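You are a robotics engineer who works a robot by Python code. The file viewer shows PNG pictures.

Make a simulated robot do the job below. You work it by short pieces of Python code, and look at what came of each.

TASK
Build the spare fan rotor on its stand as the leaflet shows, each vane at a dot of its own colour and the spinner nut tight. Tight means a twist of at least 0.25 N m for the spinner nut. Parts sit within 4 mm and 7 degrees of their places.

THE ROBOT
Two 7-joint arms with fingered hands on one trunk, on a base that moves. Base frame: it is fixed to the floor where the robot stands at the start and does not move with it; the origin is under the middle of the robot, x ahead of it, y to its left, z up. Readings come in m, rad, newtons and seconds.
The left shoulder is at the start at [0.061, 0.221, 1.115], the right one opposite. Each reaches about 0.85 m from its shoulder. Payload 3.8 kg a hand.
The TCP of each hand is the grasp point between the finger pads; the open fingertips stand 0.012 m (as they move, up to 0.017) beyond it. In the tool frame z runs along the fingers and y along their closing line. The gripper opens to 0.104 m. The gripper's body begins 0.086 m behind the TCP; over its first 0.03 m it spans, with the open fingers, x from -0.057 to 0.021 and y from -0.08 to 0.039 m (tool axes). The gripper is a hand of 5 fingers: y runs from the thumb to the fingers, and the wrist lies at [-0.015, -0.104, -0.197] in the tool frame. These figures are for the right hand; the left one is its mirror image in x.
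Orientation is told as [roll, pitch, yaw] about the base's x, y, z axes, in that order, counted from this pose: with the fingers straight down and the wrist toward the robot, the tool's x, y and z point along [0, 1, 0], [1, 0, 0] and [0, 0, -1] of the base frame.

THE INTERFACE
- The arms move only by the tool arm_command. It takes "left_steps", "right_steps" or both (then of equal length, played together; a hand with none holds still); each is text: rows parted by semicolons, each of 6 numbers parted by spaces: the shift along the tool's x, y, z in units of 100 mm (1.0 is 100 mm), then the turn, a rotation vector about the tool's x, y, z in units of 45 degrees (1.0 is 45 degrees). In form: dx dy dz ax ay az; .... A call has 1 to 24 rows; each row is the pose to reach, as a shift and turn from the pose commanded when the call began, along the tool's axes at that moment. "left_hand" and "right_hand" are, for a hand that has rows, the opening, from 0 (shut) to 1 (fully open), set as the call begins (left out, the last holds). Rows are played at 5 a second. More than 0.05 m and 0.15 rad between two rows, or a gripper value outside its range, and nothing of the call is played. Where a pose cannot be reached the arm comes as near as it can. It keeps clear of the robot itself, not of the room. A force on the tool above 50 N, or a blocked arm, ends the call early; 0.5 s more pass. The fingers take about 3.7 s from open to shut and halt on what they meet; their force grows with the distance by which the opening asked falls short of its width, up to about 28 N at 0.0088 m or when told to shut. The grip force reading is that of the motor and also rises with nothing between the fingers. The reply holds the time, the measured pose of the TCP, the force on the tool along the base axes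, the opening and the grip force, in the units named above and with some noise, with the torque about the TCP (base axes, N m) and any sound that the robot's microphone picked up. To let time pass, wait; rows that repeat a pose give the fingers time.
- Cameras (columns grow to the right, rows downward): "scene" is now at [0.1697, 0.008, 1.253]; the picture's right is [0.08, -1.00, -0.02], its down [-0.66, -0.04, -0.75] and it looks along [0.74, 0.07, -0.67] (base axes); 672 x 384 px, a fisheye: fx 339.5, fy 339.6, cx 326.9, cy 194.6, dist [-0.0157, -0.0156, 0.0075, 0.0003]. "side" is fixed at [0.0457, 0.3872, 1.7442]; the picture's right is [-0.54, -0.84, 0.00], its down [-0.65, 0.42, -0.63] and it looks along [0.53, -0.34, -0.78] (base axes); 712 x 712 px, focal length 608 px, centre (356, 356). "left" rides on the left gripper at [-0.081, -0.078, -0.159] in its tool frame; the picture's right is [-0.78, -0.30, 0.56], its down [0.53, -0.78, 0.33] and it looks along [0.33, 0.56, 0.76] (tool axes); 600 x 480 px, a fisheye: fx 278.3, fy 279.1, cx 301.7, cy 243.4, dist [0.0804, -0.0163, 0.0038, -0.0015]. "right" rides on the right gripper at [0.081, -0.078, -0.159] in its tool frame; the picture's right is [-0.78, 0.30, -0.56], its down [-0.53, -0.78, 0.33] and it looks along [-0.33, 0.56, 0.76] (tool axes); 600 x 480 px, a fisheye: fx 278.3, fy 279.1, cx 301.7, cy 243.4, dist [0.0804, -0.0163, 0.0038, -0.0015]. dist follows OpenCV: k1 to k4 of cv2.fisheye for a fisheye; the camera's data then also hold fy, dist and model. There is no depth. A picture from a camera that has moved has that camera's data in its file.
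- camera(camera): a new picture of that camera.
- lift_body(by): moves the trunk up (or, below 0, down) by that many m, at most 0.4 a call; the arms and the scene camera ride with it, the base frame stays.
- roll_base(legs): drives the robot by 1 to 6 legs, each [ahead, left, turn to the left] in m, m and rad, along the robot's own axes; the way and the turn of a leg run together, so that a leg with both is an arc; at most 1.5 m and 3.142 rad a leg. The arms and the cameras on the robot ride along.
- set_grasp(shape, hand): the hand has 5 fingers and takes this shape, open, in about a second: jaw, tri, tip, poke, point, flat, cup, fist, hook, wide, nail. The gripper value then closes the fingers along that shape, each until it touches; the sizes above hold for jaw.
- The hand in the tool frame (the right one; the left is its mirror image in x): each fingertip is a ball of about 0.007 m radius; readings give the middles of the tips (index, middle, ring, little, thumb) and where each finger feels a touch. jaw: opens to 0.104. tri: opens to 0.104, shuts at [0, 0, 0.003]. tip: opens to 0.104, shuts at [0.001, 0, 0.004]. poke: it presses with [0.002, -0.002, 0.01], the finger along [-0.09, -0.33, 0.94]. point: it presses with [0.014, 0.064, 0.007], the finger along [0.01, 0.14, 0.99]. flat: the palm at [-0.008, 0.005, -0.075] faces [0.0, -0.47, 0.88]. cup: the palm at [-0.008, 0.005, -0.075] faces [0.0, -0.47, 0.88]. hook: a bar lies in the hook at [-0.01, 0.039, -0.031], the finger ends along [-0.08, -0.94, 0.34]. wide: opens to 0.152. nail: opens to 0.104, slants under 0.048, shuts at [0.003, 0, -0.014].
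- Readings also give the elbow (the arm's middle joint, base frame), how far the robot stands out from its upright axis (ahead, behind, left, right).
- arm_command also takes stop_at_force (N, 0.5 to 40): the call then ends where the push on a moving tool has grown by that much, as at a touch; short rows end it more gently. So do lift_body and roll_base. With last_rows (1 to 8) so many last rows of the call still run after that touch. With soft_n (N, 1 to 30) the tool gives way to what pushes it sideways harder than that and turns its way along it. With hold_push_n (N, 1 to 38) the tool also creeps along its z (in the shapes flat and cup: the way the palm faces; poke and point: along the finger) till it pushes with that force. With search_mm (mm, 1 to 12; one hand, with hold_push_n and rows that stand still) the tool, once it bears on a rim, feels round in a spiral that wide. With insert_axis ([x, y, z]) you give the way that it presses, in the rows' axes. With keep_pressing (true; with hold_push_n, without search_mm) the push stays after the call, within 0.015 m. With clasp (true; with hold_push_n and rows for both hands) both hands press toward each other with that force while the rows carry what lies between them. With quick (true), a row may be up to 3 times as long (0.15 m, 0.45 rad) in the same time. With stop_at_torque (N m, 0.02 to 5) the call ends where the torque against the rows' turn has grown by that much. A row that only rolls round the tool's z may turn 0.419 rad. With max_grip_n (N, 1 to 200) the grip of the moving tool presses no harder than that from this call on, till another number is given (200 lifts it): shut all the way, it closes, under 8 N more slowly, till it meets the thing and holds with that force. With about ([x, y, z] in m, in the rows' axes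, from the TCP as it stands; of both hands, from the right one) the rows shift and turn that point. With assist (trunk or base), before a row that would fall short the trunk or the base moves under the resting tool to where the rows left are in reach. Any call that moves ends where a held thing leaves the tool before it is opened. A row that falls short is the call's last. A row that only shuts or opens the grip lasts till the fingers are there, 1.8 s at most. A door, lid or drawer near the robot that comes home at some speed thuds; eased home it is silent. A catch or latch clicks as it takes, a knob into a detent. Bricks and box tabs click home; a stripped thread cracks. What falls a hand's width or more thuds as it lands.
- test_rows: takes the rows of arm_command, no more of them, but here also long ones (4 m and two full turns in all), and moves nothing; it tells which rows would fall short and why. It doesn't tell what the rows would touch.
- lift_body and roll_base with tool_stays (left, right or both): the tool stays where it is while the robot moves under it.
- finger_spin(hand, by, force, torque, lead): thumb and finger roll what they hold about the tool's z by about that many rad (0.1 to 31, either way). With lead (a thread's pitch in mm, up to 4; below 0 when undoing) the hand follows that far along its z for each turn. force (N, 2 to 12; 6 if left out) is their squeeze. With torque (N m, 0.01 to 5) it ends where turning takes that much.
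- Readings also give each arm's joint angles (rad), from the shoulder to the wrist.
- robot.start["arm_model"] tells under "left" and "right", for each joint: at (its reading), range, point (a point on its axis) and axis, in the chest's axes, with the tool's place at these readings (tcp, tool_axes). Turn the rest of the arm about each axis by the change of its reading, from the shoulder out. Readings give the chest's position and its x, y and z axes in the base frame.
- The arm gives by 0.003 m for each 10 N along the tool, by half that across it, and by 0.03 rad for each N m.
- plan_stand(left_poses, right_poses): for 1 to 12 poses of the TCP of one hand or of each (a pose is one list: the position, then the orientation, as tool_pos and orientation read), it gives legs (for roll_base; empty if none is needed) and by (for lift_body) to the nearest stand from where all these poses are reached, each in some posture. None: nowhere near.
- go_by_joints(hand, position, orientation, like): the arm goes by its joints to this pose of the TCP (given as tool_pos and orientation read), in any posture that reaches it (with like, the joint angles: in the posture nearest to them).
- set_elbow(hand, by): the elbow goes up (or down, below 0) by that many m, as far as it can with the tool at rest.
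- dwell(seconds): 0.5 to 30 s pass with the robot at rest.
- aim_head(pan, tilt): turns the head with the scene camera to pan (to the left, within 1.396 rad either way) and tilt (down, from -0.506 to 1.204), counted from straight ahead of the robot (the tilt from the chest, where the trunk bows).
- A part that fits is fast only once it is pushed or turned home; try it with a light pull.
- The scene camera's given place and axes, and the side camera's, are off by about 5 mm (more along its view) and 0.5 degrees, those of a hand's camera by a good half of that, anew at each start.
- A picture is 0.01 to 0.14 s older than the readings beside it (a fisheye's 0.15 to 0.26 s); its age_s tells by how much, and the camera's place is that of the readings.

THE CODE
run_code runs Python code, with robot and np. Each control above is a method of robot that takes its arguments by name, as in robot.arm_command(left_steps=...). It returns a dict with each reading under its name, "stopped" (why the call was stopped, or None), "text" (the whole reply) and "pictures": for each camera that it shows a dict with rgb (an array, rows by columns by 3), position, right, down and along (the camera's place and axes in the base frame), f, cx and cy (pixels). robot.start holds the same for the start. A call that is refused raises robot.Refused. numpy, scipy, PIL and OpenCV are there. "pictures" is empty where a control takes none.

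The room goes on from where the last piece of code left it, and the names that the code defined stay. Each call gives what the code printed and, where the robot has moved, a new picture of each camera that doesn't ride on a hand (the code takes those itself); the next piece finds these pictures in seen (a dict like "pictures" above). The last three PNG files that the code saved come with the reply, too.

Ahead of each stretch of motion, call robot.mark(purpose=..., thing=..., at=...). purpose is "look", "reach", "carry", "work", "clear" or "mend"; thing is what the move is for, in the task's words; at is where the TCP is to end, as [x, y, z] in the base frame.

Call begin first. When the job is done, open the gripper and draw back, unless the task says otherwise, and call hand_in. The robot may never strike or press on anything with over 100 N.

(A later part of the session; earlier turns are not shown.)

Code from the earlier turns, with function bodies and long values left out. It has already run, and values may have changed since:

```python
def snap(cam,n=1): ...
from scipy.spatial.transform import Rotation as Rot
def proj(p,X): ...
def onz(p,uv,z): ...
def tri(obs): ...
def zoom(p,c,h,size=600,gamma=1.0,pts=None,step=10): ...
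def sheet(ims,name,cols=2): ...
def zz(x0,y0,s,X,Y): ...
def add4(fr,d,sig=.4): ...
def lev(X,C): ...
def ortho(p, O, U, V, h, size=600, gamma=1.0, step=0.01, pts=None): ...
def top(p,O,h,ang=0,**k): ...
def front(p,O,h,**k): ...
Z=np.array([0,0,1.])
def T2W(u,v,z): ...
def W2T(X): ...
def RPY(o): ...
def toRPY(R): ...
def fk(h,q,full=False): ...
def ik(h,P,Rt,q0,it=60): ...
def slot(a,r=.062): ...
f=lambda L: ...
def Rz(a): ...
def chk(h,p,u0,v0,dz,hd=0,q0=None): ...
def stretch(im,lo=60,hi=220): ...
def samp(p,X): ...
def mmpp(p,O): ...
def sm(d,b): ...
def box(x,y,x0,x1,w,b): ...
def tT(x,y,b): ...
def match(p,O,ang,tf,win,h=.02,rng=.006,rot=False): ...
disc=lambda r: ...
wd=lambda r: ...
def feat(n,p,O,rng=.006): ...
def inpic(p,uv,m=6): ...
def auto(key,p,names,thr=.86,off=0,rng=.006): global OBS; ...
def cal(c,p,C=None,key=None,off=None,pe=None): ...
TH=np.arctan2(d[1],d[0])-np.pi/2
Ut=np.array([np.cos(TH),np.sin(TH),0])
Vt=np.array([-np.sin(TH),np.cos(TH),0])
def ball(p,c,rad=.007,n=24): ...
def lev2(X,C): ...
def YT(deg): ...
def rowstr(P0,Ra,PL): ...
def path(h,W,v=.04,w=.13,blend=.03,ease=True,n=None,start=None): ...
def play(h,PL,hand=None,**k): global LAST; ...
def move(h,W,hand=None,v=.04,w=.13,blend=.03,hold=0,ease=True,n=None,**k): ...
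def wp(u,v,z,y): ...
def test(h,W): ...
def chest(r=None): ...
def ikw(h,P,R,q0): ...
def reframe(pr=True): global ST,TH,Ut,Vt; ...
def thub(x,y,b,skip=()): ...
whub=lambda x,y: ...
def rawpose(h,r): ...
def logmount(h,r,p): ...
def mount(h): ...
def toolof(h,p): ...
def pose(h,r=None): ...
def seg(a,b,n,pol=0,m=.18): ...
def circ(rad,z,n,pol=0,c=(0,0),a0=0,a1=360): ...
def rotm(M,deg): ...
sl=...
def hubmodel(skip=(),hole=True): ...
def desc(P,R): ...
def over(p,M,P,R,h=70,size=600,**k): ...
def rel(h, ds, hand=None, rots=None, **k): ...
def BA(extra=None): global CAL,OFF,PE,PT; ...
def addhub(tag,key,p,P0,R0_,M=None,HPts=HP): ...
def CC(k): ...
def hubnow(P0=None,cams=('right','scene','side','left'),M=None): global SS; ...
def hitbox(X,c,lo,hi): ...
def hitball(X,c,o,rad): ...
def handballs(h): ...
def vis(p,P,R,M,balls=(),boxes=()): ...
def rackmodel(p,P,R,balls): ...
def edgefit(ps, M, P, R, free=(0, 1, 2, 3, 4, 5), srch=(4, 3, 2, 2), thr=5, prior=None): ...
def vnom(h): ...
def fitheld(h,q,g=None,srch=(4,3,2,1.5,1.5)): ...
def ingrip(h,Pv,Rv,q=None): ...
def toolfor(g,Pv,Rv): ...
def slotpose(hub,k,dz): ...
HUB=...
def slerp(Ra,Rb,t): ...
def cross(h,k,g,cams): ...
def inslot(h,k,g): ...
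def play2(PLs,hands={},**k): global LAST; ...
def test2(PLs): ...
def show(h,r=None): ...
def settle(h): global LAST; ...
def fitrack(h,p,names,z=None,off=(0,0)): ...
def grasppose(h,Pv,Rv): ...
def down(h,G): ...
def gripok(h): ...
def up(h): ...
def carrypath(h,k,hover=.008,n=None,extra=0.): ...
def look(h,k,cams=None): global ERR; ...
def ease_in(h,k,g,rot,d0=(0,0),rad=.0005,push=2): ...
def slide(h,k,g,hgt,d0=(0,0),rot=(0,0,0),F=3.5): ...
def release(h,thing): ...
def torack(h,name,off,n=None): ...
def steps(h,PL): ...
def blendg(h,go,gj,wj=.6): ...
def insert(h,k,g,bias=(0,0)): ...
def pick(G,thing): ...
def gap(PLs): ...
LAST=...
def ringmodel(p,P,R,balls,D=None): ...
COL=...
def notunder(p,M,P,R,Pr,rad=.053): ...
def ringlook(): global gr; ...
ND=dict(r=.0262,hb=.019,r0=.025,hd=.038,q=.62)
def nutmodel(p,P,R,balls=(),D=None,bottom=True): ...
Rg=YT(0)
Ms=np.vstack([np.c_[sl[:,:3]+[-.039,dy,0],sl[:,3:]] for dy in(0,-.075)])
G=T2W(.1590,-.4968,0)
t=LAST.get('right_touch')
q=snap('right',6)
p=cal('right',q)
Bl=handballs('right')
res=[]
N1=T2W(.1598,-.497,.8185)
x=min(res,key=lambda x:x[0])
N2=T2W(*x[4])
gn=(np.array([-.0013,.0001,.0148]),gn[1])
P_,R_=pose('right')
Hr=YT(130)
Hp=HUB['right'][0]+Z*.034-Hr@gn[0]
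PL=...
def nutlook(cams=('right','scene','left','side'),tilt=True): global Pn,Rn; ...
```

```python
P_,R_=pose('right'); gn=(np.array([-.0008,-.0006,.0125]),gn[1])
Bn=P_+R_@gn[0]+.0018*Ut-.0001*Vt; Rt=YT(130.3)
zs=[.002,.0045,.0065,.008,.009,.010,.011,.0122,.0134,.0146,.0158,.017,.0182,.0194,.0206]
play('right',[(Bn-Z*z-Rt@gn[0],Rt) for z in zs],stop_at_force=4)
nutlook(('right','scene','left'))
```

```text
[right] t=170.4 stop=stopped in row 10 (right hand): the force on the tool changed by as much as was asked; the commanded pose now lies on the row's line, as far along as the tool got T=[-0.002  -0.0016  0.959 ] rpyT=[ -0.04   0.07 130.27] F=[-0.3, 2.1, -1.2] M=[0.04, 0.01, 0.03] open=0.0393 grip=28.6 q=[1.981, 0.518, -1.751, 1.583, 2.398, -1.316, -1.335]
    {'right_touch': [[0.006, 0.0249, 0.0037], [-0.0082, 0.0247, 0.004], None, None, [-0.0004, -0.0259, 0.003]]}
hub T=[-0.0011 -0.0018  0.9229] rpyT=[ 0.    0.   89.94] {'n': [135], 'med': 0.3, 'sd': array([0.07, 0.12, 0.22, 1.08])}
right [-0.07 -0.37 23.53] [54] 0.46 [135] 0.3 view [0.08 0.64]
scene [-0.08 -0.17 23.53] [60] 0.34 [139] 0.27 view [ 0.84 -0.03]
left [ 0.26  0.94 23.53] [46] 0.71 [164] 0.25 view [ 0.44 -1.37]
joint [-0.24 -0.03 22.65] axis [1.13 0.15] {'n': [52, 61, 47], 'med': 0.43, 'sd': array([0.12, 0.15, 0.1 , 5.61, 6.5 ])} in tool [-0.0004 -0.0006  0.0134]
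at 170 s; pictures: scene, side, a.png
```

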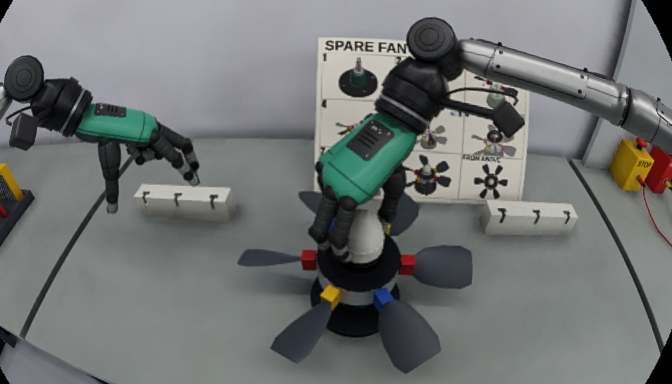

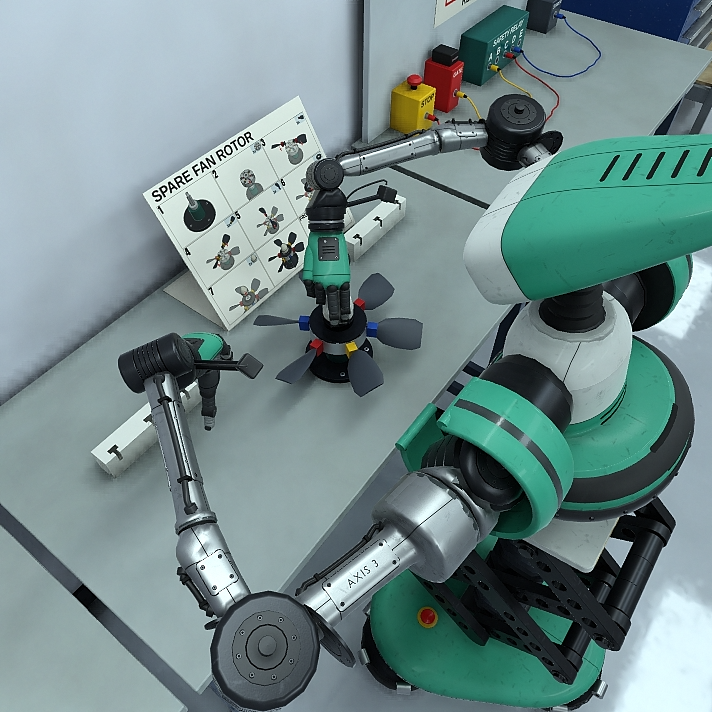

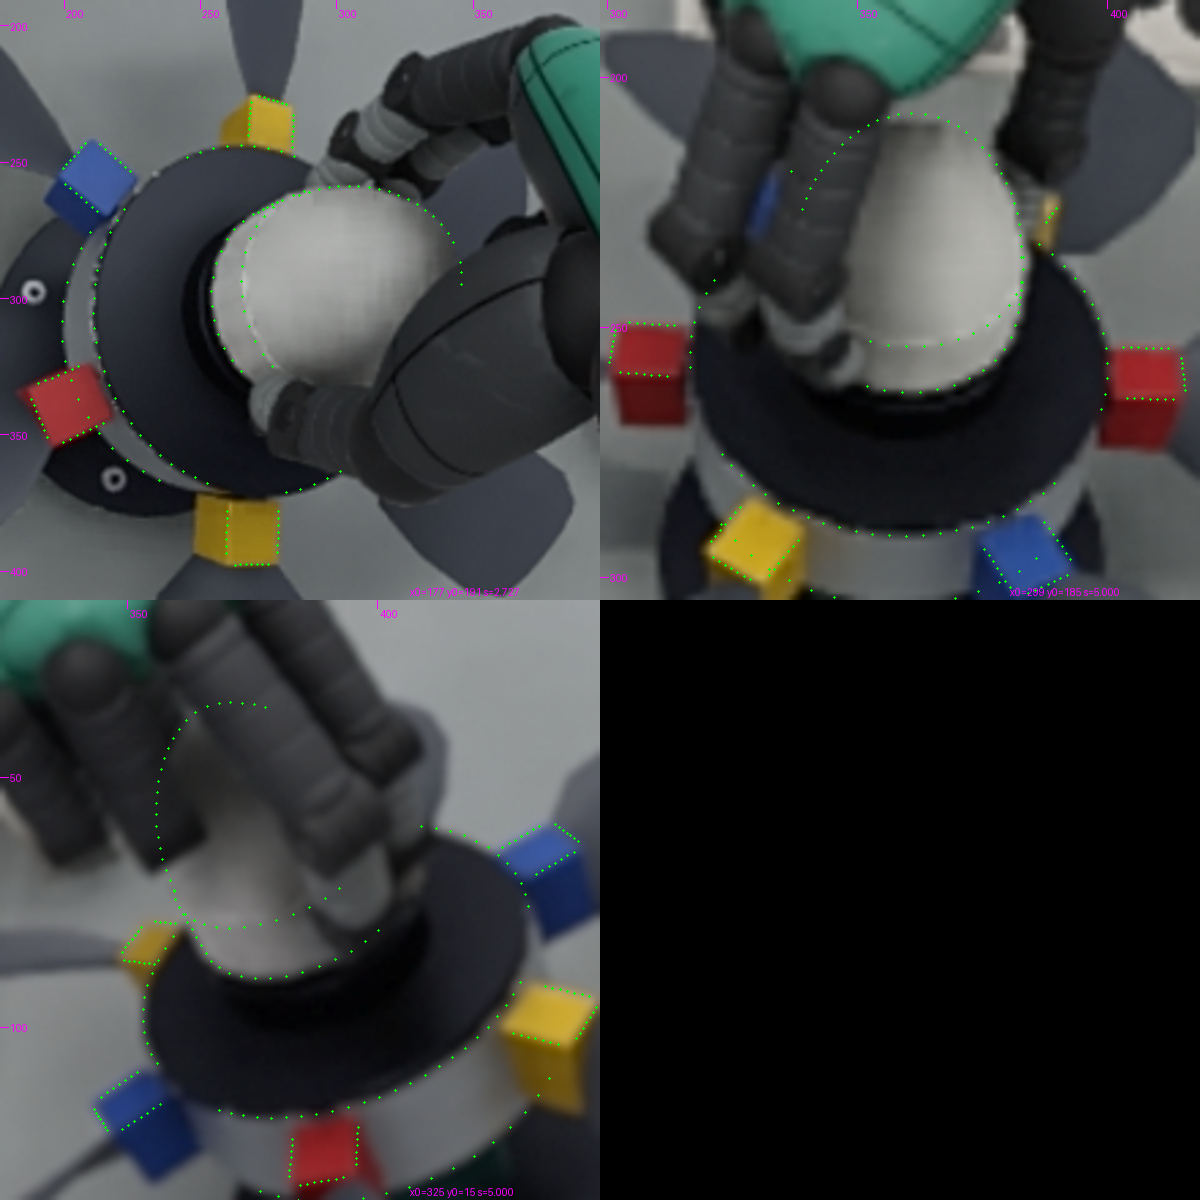

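```python
AX=np.array([-.0006,-.0004,0])
def turn(total,step=.2,d=(0,0,0),ease=True,**k):
    P_,R_=pose('right'); n=int(np.ceil(abs(total)/step+(1 if ease else 0))); w=np.ones(n)
    if ease: w[0]=w[-1]=.5
    an=np.cumsum(w)/w.sum()*total; c=P_+R_@AX
    return play('right',[(c+Rz(-a)@(P_-c)+np.asarray(d),Rz(-a)@R_) for a in an],**k)
def rollrows(angs,d=(0,0,0)): return '; '.join(f'{d[0]*10:.5f} {d[1]*10:.5f} {d[2]*10:.5f} 0 0 {a/(np.pi/4):.5f}' for a in angs)
def roll(total,step=.2,d=(0,0,0),ease=True,pre=0,hand=None,**k):
    global LAST
    n=int(np.ceil(abs(total)/step+(1 if ease else 0))); w=np.ones(n)
    if ease: w[0]=w[-1]=.5
    an=[0]*pre+list(np.cumsum(w)/w.sum()*total); a={} if hand is None else {'right_hand':float(hand)}
    LAST=robot.arm_command(right_steps=rollrows(an,pose('right')[1].T@np.asarray(d,float)),about=[float(x) for x in AX],**a,**k); show('right')
robot.mark(purpose='work',thing='spinner nut',at=list(T2W(0,0,.950)))
roll(np.pi,.2,hold_push_n=5,stop_at_torque=.25)
nutlook(('right','left','side'))
```

```text
[right] t=174.2 stop=None T=[ 0.0014 -0.0002  0.9559] rpyT=[  0.16  -0.22 -49.61] F=[-2.4, 0.2, 4.1] M=[-0.05, -0.03, 0.05] open=0.0391 grip=27.9 q=[2.426, 0.106, -2.033, 1.874, 1.721, -1.566, 2.436]
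    {'right_touch': [[0.0071, 0.0236, 0.004], [-0.0083, 0.0243, 0.0045], None, None, [-0.0005, -0.0279, 0.003]]}
hub T=[-0.0002  0.0016  0.9215] rpyT=[ 0.    0.   85.83] {'n': [135], 'med': 0.24, 'sd': array([0.06, 0.08, 0.19, 1.02])}
right [ 0.24 -0.5  21.89] [53] 0.45 [135] 0.24 view [-0.07 -0.63]
left [-0.04  0.18 21.89] [55] 0.35 [148] 0.9 view [ 0.43 -1.35]
side [ 0.41 -0.78 21.89] [59] 0.16 [166] 0.43 view [ 0.58 -0.71]
joint [ 0.44 -0.71 21.62] axis [-0.67  0.28] {'n': [53, 55, 59], 'med': 0.34, 'sd': array([ 0.11,  0.17,  0.32,  6.37, 10.59])} in tool [-0.0002 -0.0016  0.0128]
at 174 s; pictures: scene, side, a.png
```

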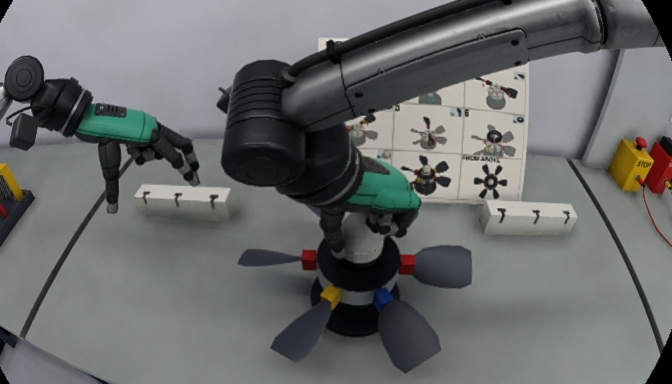

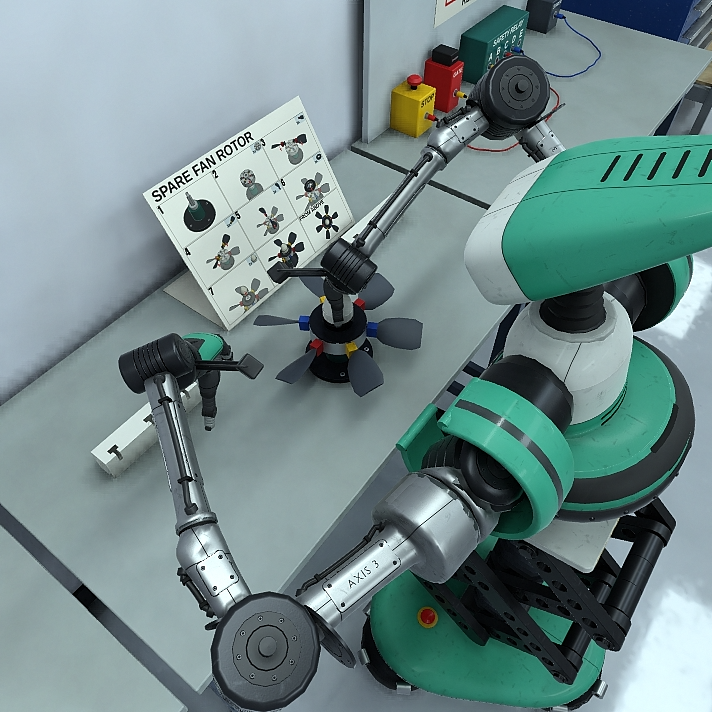

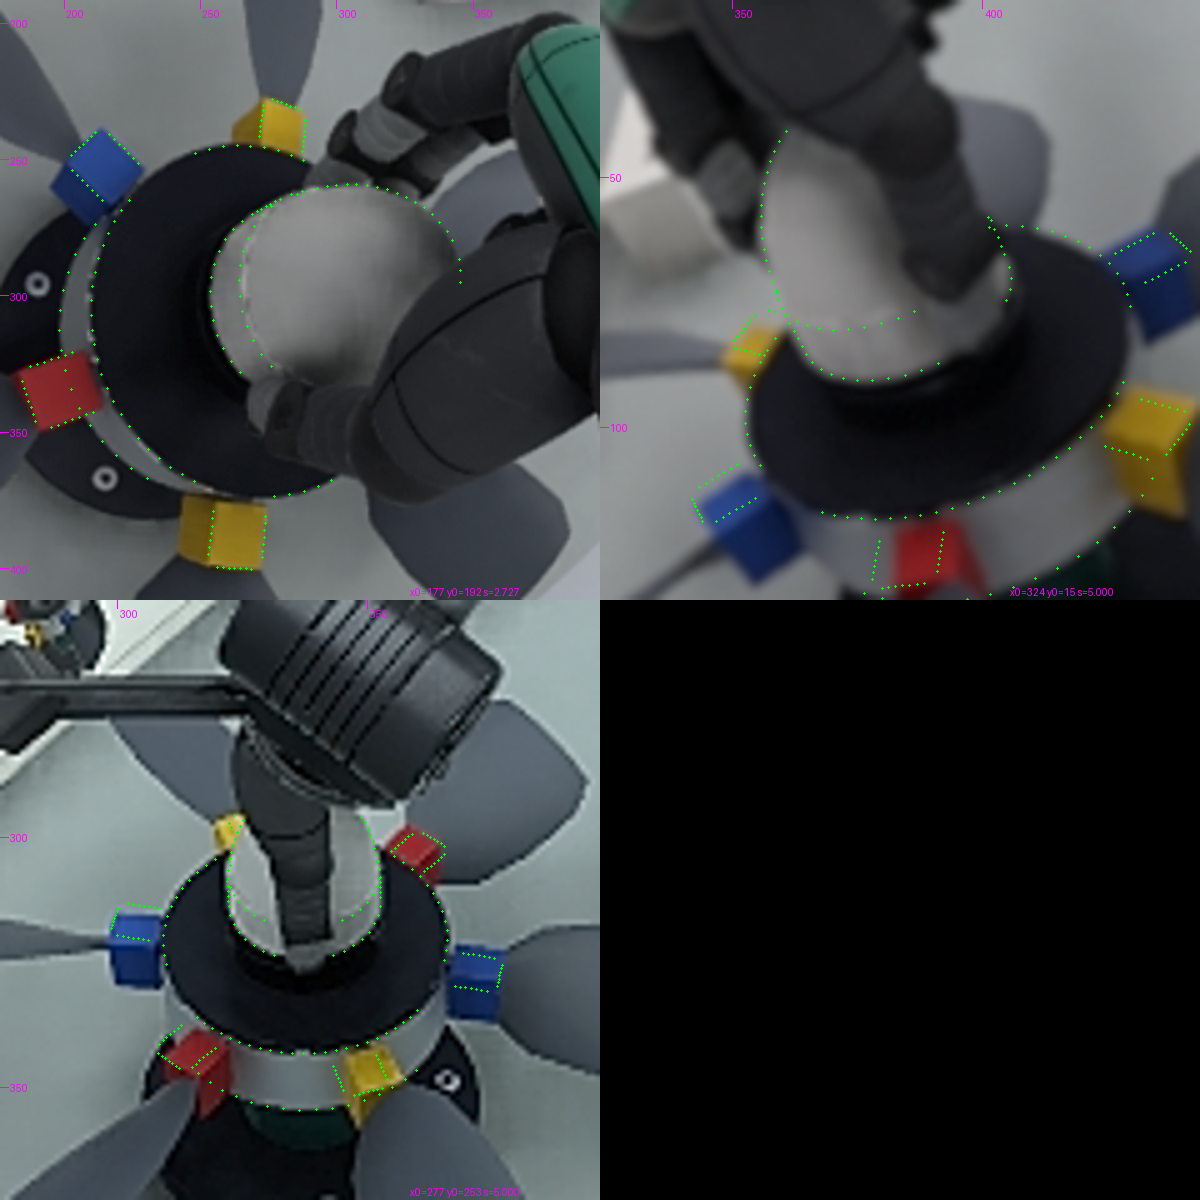

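```python
H0=(T2W(-.0003,.0002,.919),Rz(TH+np.radians(89.9)))
def nutz(z0,cams=('left','scene','side'),name='a.png'):
    Bl=handballs('right'); P_,R_=pose('right'); Bl=Bl+[(o+R_@[-.018,0,0],r) for o,r in Bl[1::2]]; ims=[]; out=[]
    for c in cams:
        p=cal(c,snap(c,4)); cc=(p['position']-H0[0])@H0[1]; a=np.degrees(np.arctan2(cc[1],cc[0])); Pn=H0[0]+Z*z0
        M=vis(p,*H0,np.vstack([rotm(COL,60*k) for k in range(6)]+[circ(.051,.0043,40,1,a0=a+75,a1=a+288),circ(.051,.0003,24,1,a0=a-50,a1=a+54)]),Bl+[(Pn+Z*z,r) for z,r in((.005,.029),(.02,.028),(.038,.02))])
        P2,R2,j=edgefit([p],M,*H0,(0,1,5),srch=(4,3,2,2)); Pn=P2+Z*z0
        Mn=vis(p,Pn,H0[1],circ(ND['r'],0,40,-1,a0=a-65,a1=a+68),Bl); P3,R3,i=edgefit([p],Mn,Pn,H0[1],(2,),srch=(3,2,2),thr=8)
        out.append(f"{c} {1e3*(P3-P2)[2]:.2f} (n{i['n'][0]} {i['med']}; yaw {np.degrees(Rot.from_matrix(R2).as_euler('xyz')[2]-TH):.1f})"); ims.append(zoom(p,proj(p,Pn),45,450,gamma=.7,step=50,pts=proj(p,P3+Mn[::3,:3]@H0[1].T)))
    print('nut above hub:',out); sheet(ims,name,3)
def regrip(yaw,up=.0016):
    y0=np.degrees(toRPY(Rz(-TH)@pose('right')[1]))[2]
    rel('right',[Z*up]*3,hand=.62)
    if 'right_touch' in LAST: rel('right',[[0,0,0]],hand=.62)
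    if 'right_touch' in LAST: return False
    roll(-np.radians(yaw-y0),.33)
    if LAST['stopped'] or 'right_touch' in LAST: return False
    rel('right',[[0,0,0]],hand=0)
    t=LAST.get('right_touch'); return bool(t and t[0] and t[1] and t[4])
nutz(.0216,name='b.png')
if regrip(145):
    nutz(.0216,name='c.png')
    roll(np.radians(200),.22,hold_push_n=4,stop_at_torque=.2); nutz(.020)
```

```text
nut above hub: ['left 22.39 (n40 0.11; yaw 90.0)', 'scene 23.18 (n34 0.16; yaw 90.0)', 'side 22.89 (n32 0.03; yaw 90.0)']
[right] t=175.3 stop=None T=[ 0.0008 -0.0017  0.9546] rpyT=[ -0.15  -0.06 -49.67] F=[-0.5, 0.3, -0.1] M=[0.03, -0.02, 0.01] open=0.0638 grip=0.0 q=[2.423, 0.106, -2.035, 1.876, 1.723, -1.567, 2.436]
    {'right_mean force': [-0.29, 0.55, 1.02]}
[right] t=178.2 stop=None T=[-0.0022 -0.002   0.9538] rpyT=[  0.17   0.22 144.9 ] F=[0.8, 0.2, 0.3] M=[0.0, 0.02, 0.0] open=0.063 grip=0.0 q=[1.869, 0.436, -1.625, 1.475, 2.32, -1.532, -1.501]
[right] t=179.7 stop=None T=[-0.0011 -0.0024  0.955 ] rpyT=[  0.36   0.42 144.88] F=[1.0, -0.5, 0.9] M=[-0.01, -0.04, 0.05] open=0.0414 grip=27.8 q=[1.871, 0.435, -1.627, 1.475, 2.318, -1.532, -1.497]
    {'right_mean force': [-0.08, -0.01, 0.0], 'right_touch': [[0.0071, 0.0263, 0.0036], [-0.0075, 0.0268, 0.0042], None, None, [-0.0003, -0.0243, 0.0031]]}
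nut above hub: ['left 22.38 (n28 0.07; yaw 90.1)', 'scene 22.80 (n20 0.1; yaw 90.0)', 'side 22.87 (n21 0.07; yaw 90.1)']
[right] t=183.6 stop=None T=[0.     0.0004 0.9522] rpyT=[  0.35  -0.05 -55.12] F=[-3.0, 5.0, 3.6] M=[0.08, 0.15, 0.04] open=0.0403 grip=27.8 q=[2.128, 0.183, -1.796, 1.831, 1.527, -1.868, 2.522]
    {'right_touch': [[0.0078, 0.0247, 0.0046], [-0.0069, 0.026, 0.004], None, None, [0.0007, -0.0262, 0.0029]]}
nut above hub: ['left 21.74 (n30 0.09; yaw 90.4)', 'scene 22.31 (n35 0.12; yaw 90.0)', 'side 22.14 (n30 0.05; yaw 90.0)']
at 184 s; pictures: scene, side, b.png, c.png, a.png
```

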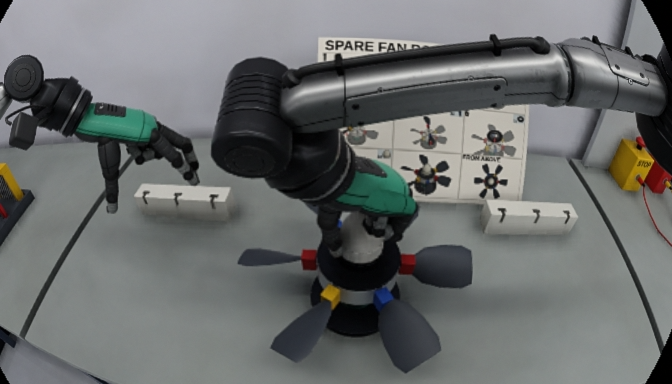

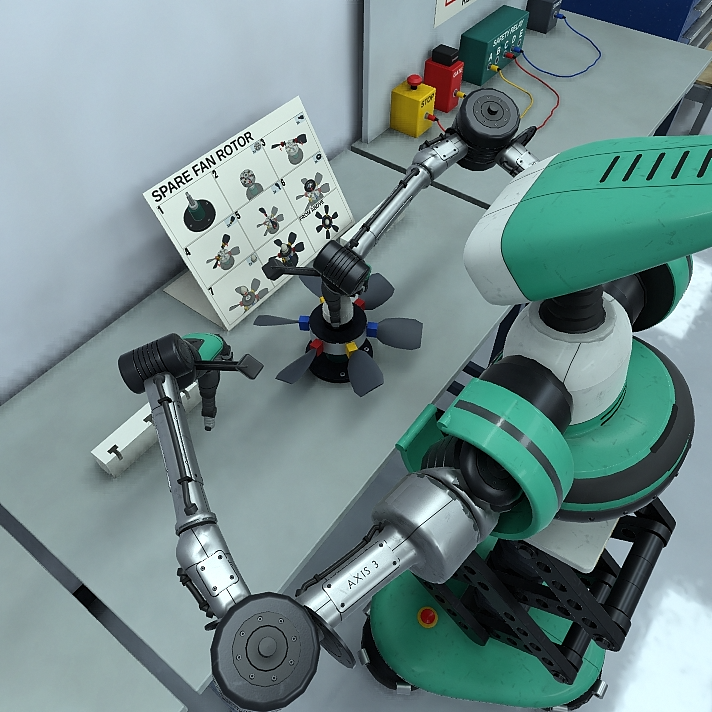

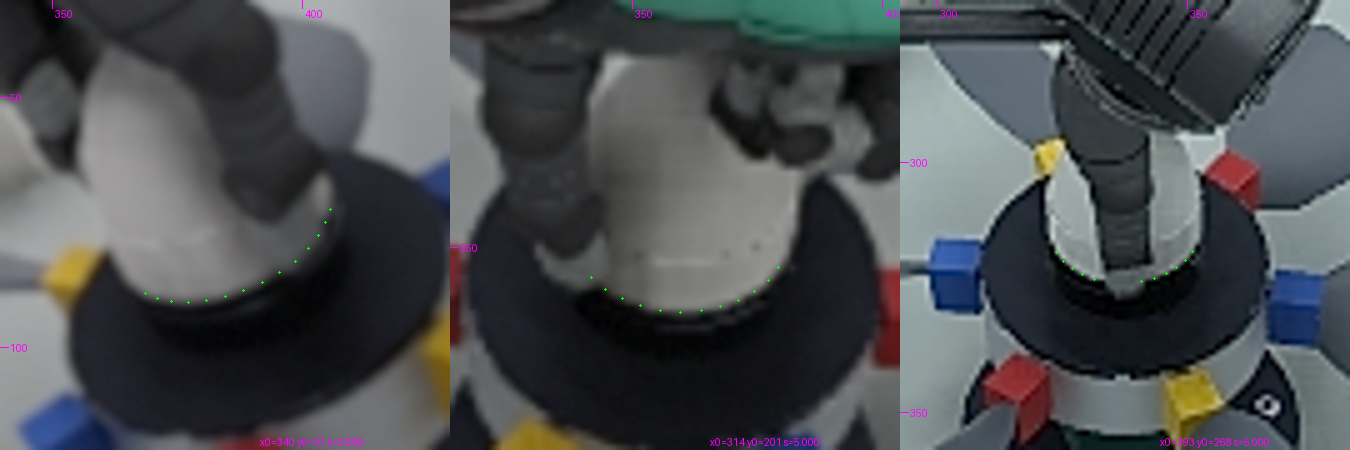

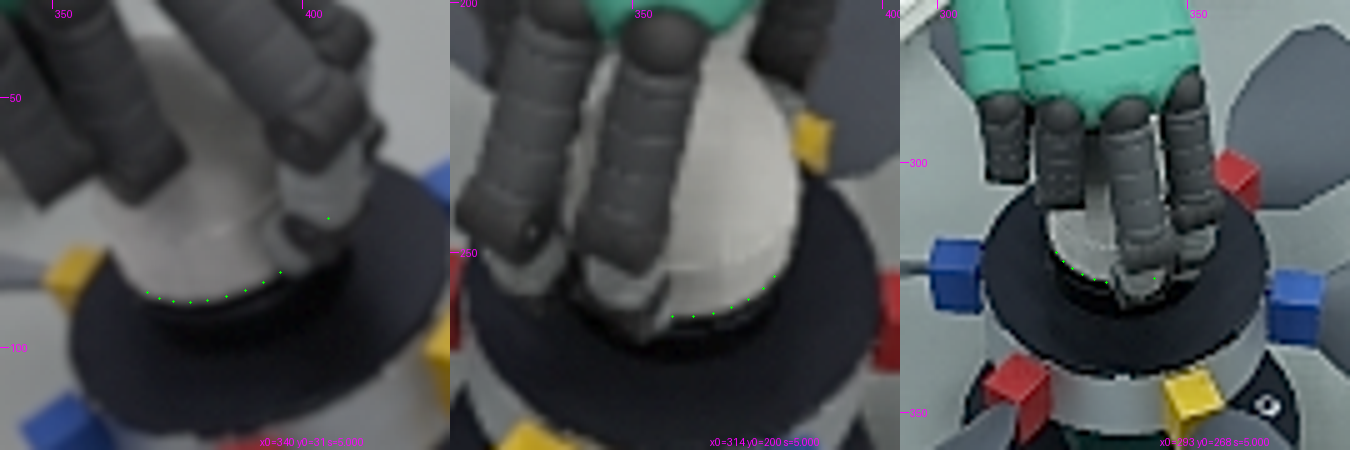

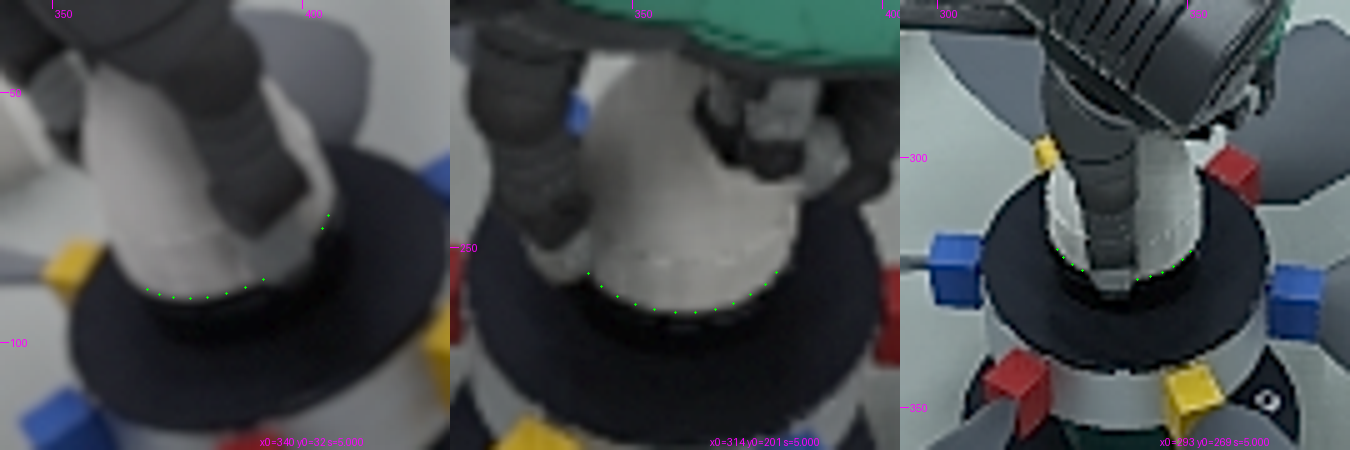

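```python
AX=np.array([-.0014,-.0004,0])
def nutz(z0,cams=('left','scene','side'),name='a.png'):
    Bl=handballs('right'); P_,R_=pose('right'); Bl=Bl+[(o+R_@[-.018,0,0],r) for o,r in Bl[1::2]]; ims=[]; out=[]; zz_=[]
    for c in cams:
        p=cal(c,snap(c,4)); cc=(p['position']-H0[0])@H0[1]; a=np.degrees(np.arctan2(cc[1],cc[0])); Pn=H0[0]+Z*z0
        M=vis(p,*H0,np.vstack([rotm(COL,60*k) for k in range(6)]+[circ(.051,.0043,40,1,a0=a+75,a1=a+288),circ(.051,.0003,24,1,a0=a-50,a1=a+54)]),Bl+[(Pn+Z*z,r) for z,r in((.005,.029),(.02,.028),(.038,.02))])
        P2,R2,j=edgefit([p],M,*H0,(0,1,5),srch=(4,3,2,2)); Pn=P2+Z*z0
        Mn=vis(p,Pn,H0[1],circ(ND['r'],0,40,-1,a0=a-65,a1=a+68),Bl); P3,R3,i=edgefit([p],Mn,Pn,H0[1],(2,),srch=(3,2,2),thr=8); zz_.append((P3-P2)[2])
        out.append(f"{c} {1e3*(P3-P2)[2]:.2f} (n{i['n'][0]} {i['med']}; yaw {np.degrees(Rot.from_matrix(R2).as_euler('xyz')[2]-TH):.1f})"); ims.append(zoom(p,proj(p,Pn),45,450,gamma=.7,step=50,pts=proj(p,P3+Mn[::3,:3]@H0[1].T)))
    print('nut above hub:',out); sheet(ims,name,3); return float(np.median(zz_))
def regrip(yaw,hn,dxy=(0,0)):
    P_,R_=pose('right'); y0=np.degrees(toRPY(Rz(-TH)@R_))[2]
    up=.0014+np.clip(.6*(.9205+hn+.0125-P_[2]),-.001,.002)
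    roll(-np.radians(yaw-y0),.36,d=dxy[0]*Ut+dxy[1]*Vt+Z*up,pre=3,hand=.6)
    if LAST['stopped'] or 'right_touch' in LAST: return False
    rel('right',[[0,0,0]],hand=0)
    t=LAST.get('right_touch'); return bool(t and t[0] and t[1] and t[4])
hn=.0221; dxy=(.0003,.0019)
for it in range(3):
    if not regrip(145,hn,dxy): print('regrip?'); break
    roll(np.radians(200),.24,hold_push_n=4,stop_at_torque=.2); h2=nutz(hn-.0008)
    F=np.array(LAST['right_force']); dxy=(F@Ut*.00015,F@Vt*.00015); ok=h2<hn-.0003; hn=h2
    if LAST['stopped'] or not ok: break
```

```text
[right] t=187.5 stop=None T=[-0.0024 -0.0006  0.9529] rpyT=[  0.16   0.46 144.72] F=[-0.6, -0.2, 0.6] M=[-0.03, -0.02, -0.01] open=0.0633 grip=0.0 q=[1.815, 0.436, -1.555, 1.48, 2.262, -1.559, -1.464]
[right] t=189.8 stop=None T=[-0.0028 -0.0008  0.953 ] rpyT=[  0.15   0.5  144.69] F=[1.2, 0.6, -0.6] M=[0.01, -0.01, 0.01] open=0.0398 grip=20.1 q=[1.815, 0.438, -1.553, 1.484, 2.26, -1.557, -1.463]
    {'right_mean force': [0.04, 0.07, 0.09], 'right_touch': [[0.0081, 0.0235, 0.0038], [-0.0082, 0.025, 0.0044], None, None, [-0.0012, -0.0274, 0.0031]]}
[right] t=193.4 stop=None T=[0.0021 0.0002 0.9516] rpyT=[  0.6   -0.35 -54.97] F=[2.0, -0.4, 4.5] M=[0.13, 0.09, 0.05] open=0.0389 grip=27.9 q=[1.997, 0.201, -1.689, 1.831, 1.414, -1.983, 2.51]
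    {'right_touch': [[0.0076, 0.0241, 0.0037], [-0.0084, 0.0252, 0.0035], None, None, [0.0005, -0.0273, 0.0026]]}
nut above hub: ['left 21.00 (n29 0.11; yaw 90.2)', 'scene 21.31 (n35 0.17; yaw 90.0)', 'side 21.30 (n29 0.04; yaw 90.0)']
[right] t=196.7 stop=None T=[-0.0022 -0.0013  0.9542] rpyT=[  0.     0.22 145.1 ] F=[-0.6, -0.1, -0.2] M=[-0.02, -0.03, -0.04] open=0.0626 grip=0.0 q=[1.775, 0.435, -1.503, 1.477, 2.227, -1.587, -1.456]
[right] t=198.2 stop=None T=[-0.0026 -0.0015  0.9536] rpyT=[  0.12   0.24 144.97] F=[0.3, -1.2, 0.6] M=[0.0, -0.08, 0.04] open=0.0408 grip=28.1 q=[1.777, 0.433, -1.504, 1.477, 2.225, -1.585, -1.45]
    {'right_mean force': [0.12, -0.22, -0.04], 'right_touch': [[0.0074, 0.0253, 0.0043], [-0.0091, 0.0266, 0.0045], None, None, [-0.0007, -0.0256, 0.0037]]}
[right] t=201.8 stop=None T=[0.0001 0.0015 0.9523] rpyT=[  0.54  -0.01 -55.17] F=[0.4, 2.0, 5.1] M=[-0.01, 0.07, 0.04] open=0.0395 grip=28.2 q=[1.943, 0.208, -1.641, 1.831, 1.37, -2.028, 2.503]
    {'right_touch': [[0.0081, 0.0252, 0.0034], [-0.008, 0.0261, 0.0044], None, None, [0.0001, -0.0262, 0.0029]]}
nut above hub: ['left 20.17 (n29 0.12; yaw 90.2)', 'scene 20.67 (n34 0.15; yaw 90.0)', 'side 20.48 (n29 0.03; yaw 90.1)']
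[right] t=205.1 stop=None T=[-0.0021  0.0015  0.9519] rpyT=[ -0.1    0.06 145.03] F=[0.6, 0.5, 1.0] M=[0.01, -0.01, -0.03] open=0.0626 grip=0.0 q=[1.754, 0.433, -1.482, 1.475, 2.21, -1.592, -1.45]
[right] t=206.6 stop=None T=[-0.0016  0.0009  0.9524] rpyT=[ -0.03   0.11 144.84] F=[1.3, 0.9, -0.6] M=[-0.02, -0.04, -0.07] open=0.0404 grip=28.4 q=[1.754, 0.431, -1.484, 1.473, 2.21, -1.592, -1.447]
    {'right_mean force': [0.02, 0.38, 0.0], 'right_touch': [[0.0092, 0.0247, 0.0045], [-0.0071, 0.0261, 0.004], None, None, [0.0007, -0.026, 0.003]]}
[right] t=210.2 stop=None T=[0.0008 0.0016 0.951 ] rpyT=[ -0.21  -0.15 -54.77] F=[-2.3, -3.0, 3.2] M=[0.1, 0.08, 0.03] open=0.0401 grip=27.8 q=[1.939, 0.204, -1.644, 1.826, 1.37, -2.03, 2.492]
    {'right_touch': [[0.0082, 0.025, 0.0048], [-0.0077, 0.0246, 0.0041], None, None, [0.0015, -0.0257, 0.0025]]}
nut above hub: ['left 19.27 (n29 0.08; yaw 90.1)', 'scene 19.56 (n34 0.19; yaw 90.0)', 'side 19.65 (n30 0.06; yaw 90.1)']
at 210 s; pictures: scene, side, a.png
```

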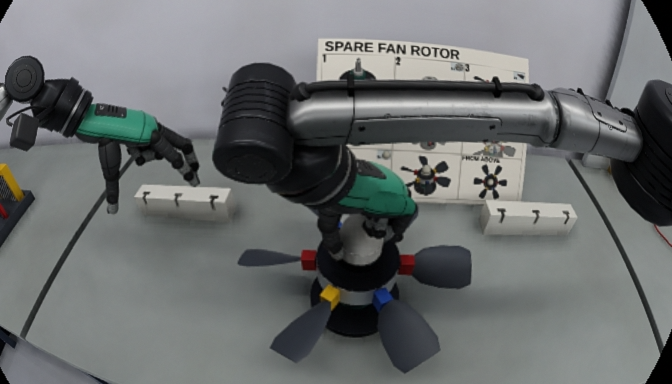

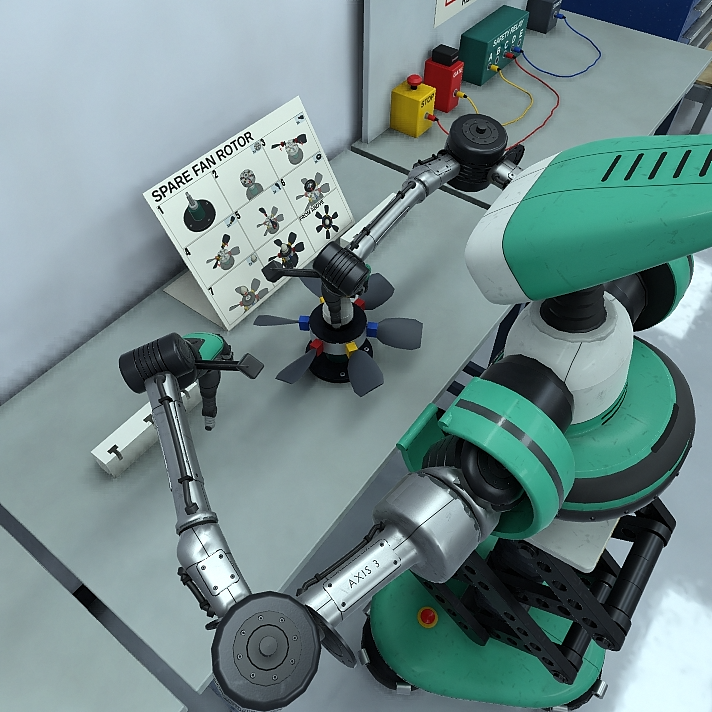

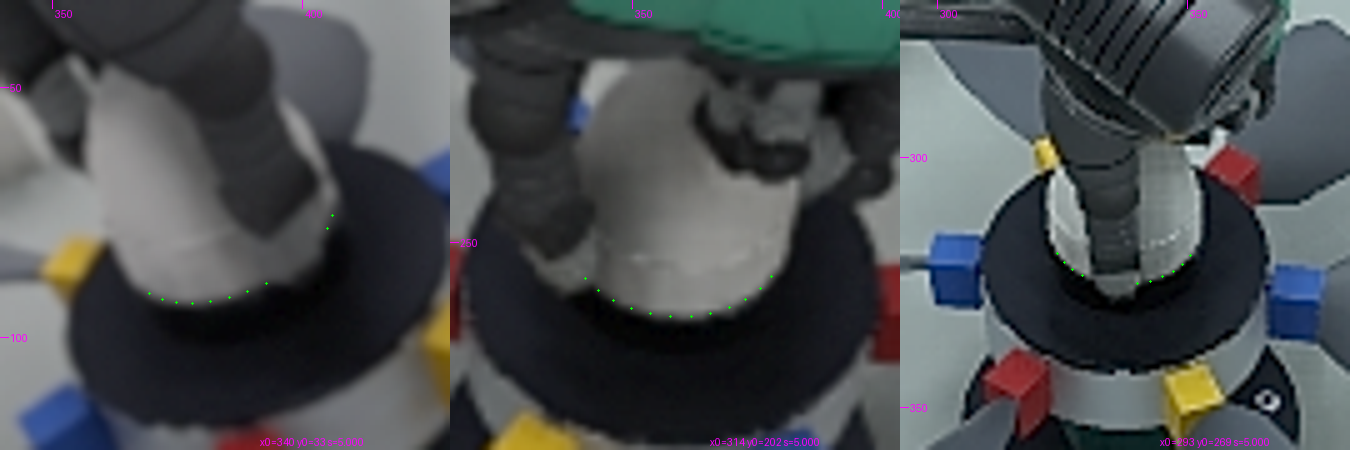

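```python
for it,st in enumerate((.24,.18)):
    if not regrip(148,hn,dxy): print('regrip?'); break
    roll(np.radians(193),st,hold_push_n=4,stop_at_torque=.18); h2=nutz(hn-.0008)
    F=np.array(LAST['right_force']); dxy=(F@Ut*.00012,F@Vt*.00012); ok=h2<hn-.0003; hn=h2
    if LAST['stopped'] or not ok: break
```

```text
[right] t=213.5 stop=None T=[-0.0023 -0.0011  0.9508] rpyT=[  0.22   0.29 147.92] F=[-0.6, 0.7, -0.3] M=[0.01, 0.0, -0.01] open=0.0625 grip=0.0 q=[1.752, 0.414, -1.482, 1.454, 2.206, -1.628, -1.489]
[right] t=215.0 stop=None T=[-0.0024 -0.0012  0.9505] rpyT=[  0.34   0.32 147.8 ] F=[0.2, -0.2, -0.6] M=[-0.01, 0.0, -0.08] open=0.0408 grip=28.2 q=[1.752, 0.414, -1.482, 1.454, 2.206, -1.628, -1.485]
    {'right_mean force': [-0.27, 0.06, 0.08], 'right_touch': [[0.0063, 0.0249, 0.0042], [-0.0078, 0.0262, 0.0034], None, None, [0.0, -0.0263, 0.0027]]}
[right] t=218.8 stop=None T=[0.0009 0.0015 0.949 ] rpyT=[  0.2   -0.28 -45.33] F=[0.8, 2.1, 3.8] M=[0.07, 0.09, 0.05] open=0.04 grip=27.7 q=[1.874, 0.253, -1.587, 1.904, 1.239, -2.026, 2.342]
    {'right_touch': [[0.0086, 0.0242, 0.0046], [-0.0081, 0.0247, 0.0043], None, None, [0.0002, -0.027, 0.0028]]}
nut above hub: ['left 18.41 (n23 0.1; yaw 90.1)', 'scene 18.70 (n32 0.16; yaw 89.9)', 'side 18.82 (n29 0.06; yaw 90.0)']
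[right] t=222.2 stop=None T=[-0.001  -0.0012  0.9522] rpyT=[  0.11   0.18 148.12] F=[0.4, -0.2, 0.2] M=[-0.02, 0.0, 0.05] open=0.0627 grip=0.0 q=[1.73, 0.41, -1.45, 1.45, 2.187, -1.646, -1.482]
[right] t=223.7 stop=None T=[-0.0017 -0.0005  0.9513] rpyT=[  0.23   0.26 147.99] F=[-0.3, 0.3, 0.1] M=[0.05, -0.03, -0.03] open=0.0406 grip=28.2 q=[1.73, 0.408, -1.45, 1.45, 2.185, -1.644, -1.48]
    {'right_mean force': [-0.11, 0.08, 0.04], 'right_touch': [[0.007, 0.0241, 0.0041], [-0.0083, 0.0255, 0.004], None, None, [0.0006, -0.026, 0.0029]]}
[right] t=228.2 stop=None T=[ 0.0001 -0.0001  0.9503] rpyT=[  0.13   0.04 -45.02] F=[-0.2, -1.0, 3.8] M=[0.06, 0.08, 0.07] open=0.0398 grip=27.7 q=[1.868, 0.258, -1.58, 1.906, 1.237, -2.028, 2.332]
    {'right_touch': [[0.0082, 0.0249, 0.0045], [-0.0091, 0.0253, 0.0042], None, None, [0.0017, -0.0263, 0.0031]]}
nut above hub: ['left 17.40 (n30 0.07; yaw 90.2)', 'scene 17.95 (n32 0.22; yaw 90.1)', 'side 17.97 (n30 0.04; yaw 90.0)']
at 228 s; pictures: scene, side, a.png
```

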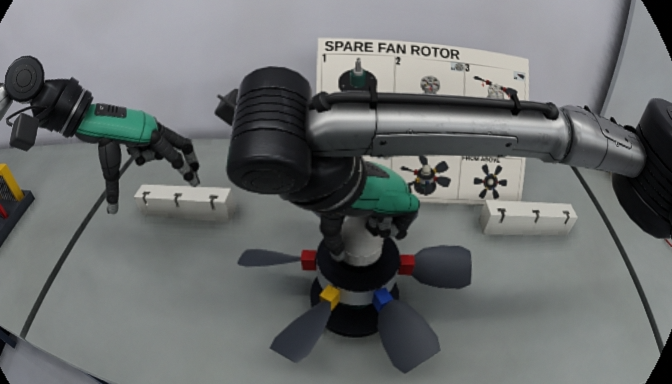

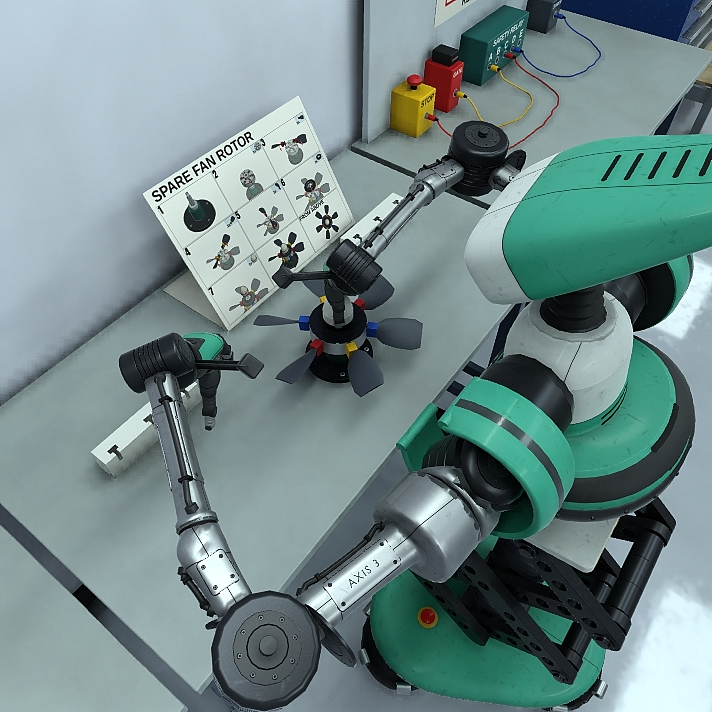

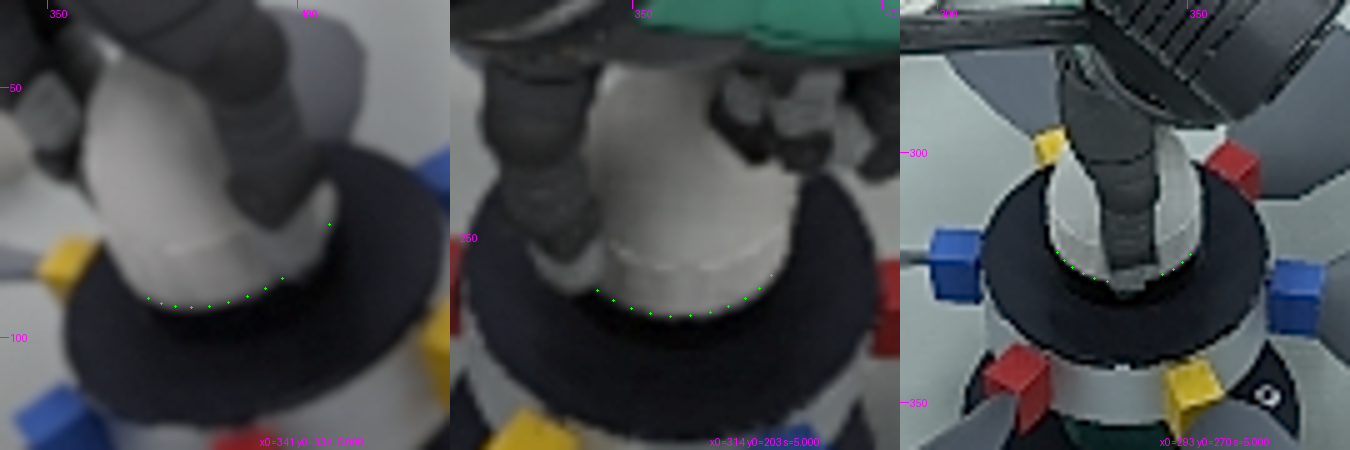

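```python
if regrip(148,hn,dxy):
    for part in(97,96):
        roll(np.radians(part),.09,ease=False,hold_push_n=3,stop_at_torque=.18)
        if LAST['stopped'] or LAST['right_ft_torque'][2]>.15: break
    hn=nutz(hn-.0006); F=np.array(LAST['right_force']); dxy=(F@Ut*.00012,F@Vt*.00012)
```

```text
[right] t=231.6 stop=None T=[-0.0033 -0.0015  0.9499] rpyT=[  0.     0.31 148.13] F=[-0.2, -0.4, 0.8] M=[0.01, -0.02, -0.04] open=0.0632 grip=0.2 q=[1.723, 0.414, -1.445, 1.459, 2.178, -1.642, -1.48]
[right] t=233.1 stop=None T=[-0.0017 -0.0011  0.952 ] rpyT=[ -0.01   0.34 147.99] F=[0.3, -0.9, 0.0] M=[-0.05, -0.02, -0.01] open=0.0407 grip=27.5 q=[1.723, 0.414, -1.445, 1.459, 2.176, -1.642, -1.478]
    {'right_mean force': [-0.45, -0.11, 0.11], 'right_touch': [[0.008, 0.0239, 0.0045], [-0.0088, 0.0247, 0.0033], None, None, [-0.0004, -0.0271, 0.003]]}
[right] t=237.3 stop=None T=[-0.002   0.0018  0.9497] rpyT=[-0.09  0.11 51.41] F=[-0.7, 3.1, 3.9] M=[-0.02, 0.04, 0.11] open=0.0395 grip=28.3 q=[1.838, 0.782, -1.56, 2.154, 1.337, -1.033, 0.565]
    {'right_touch': [[0.0074, 0.0243, 0.004], [-0.0079, 0.0251, 0.0036], None, None, [-0.0009, -0.026, 0.0027]]}
[right] t=240.2 stop=stopped in row 11 (right hand): the torque grew by the amount asked; the commanded pose is now the measured one T=[-0.0001  0.0036  0.9513] rpyT=[-0.11 -0.2   1.18] F=[-0.1, 1.2, 0.5] M=[-0.02, 0.08, 0.23] open=0.0385 grip=27.8 q=[1.866, 0.536, -1.573, 2.178, 1.038, -1.595, 1.618]
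    {'right_touch': [[0.0082, 0.0238, 0.004], [-0.0073, 0.0253, 0.0038], None, None, [-0.0022, -0.0268, 0.0026]]}
nut above hub: ['left 16.80 (n40 0.08; yaw 88.6)', 'scene 17.03 (n29 0.16; yaw 88.6)', 'side 17.39 (n33 0.05; yaw 88.5)']
at 240 s; pictures: scene, side, a.png
```

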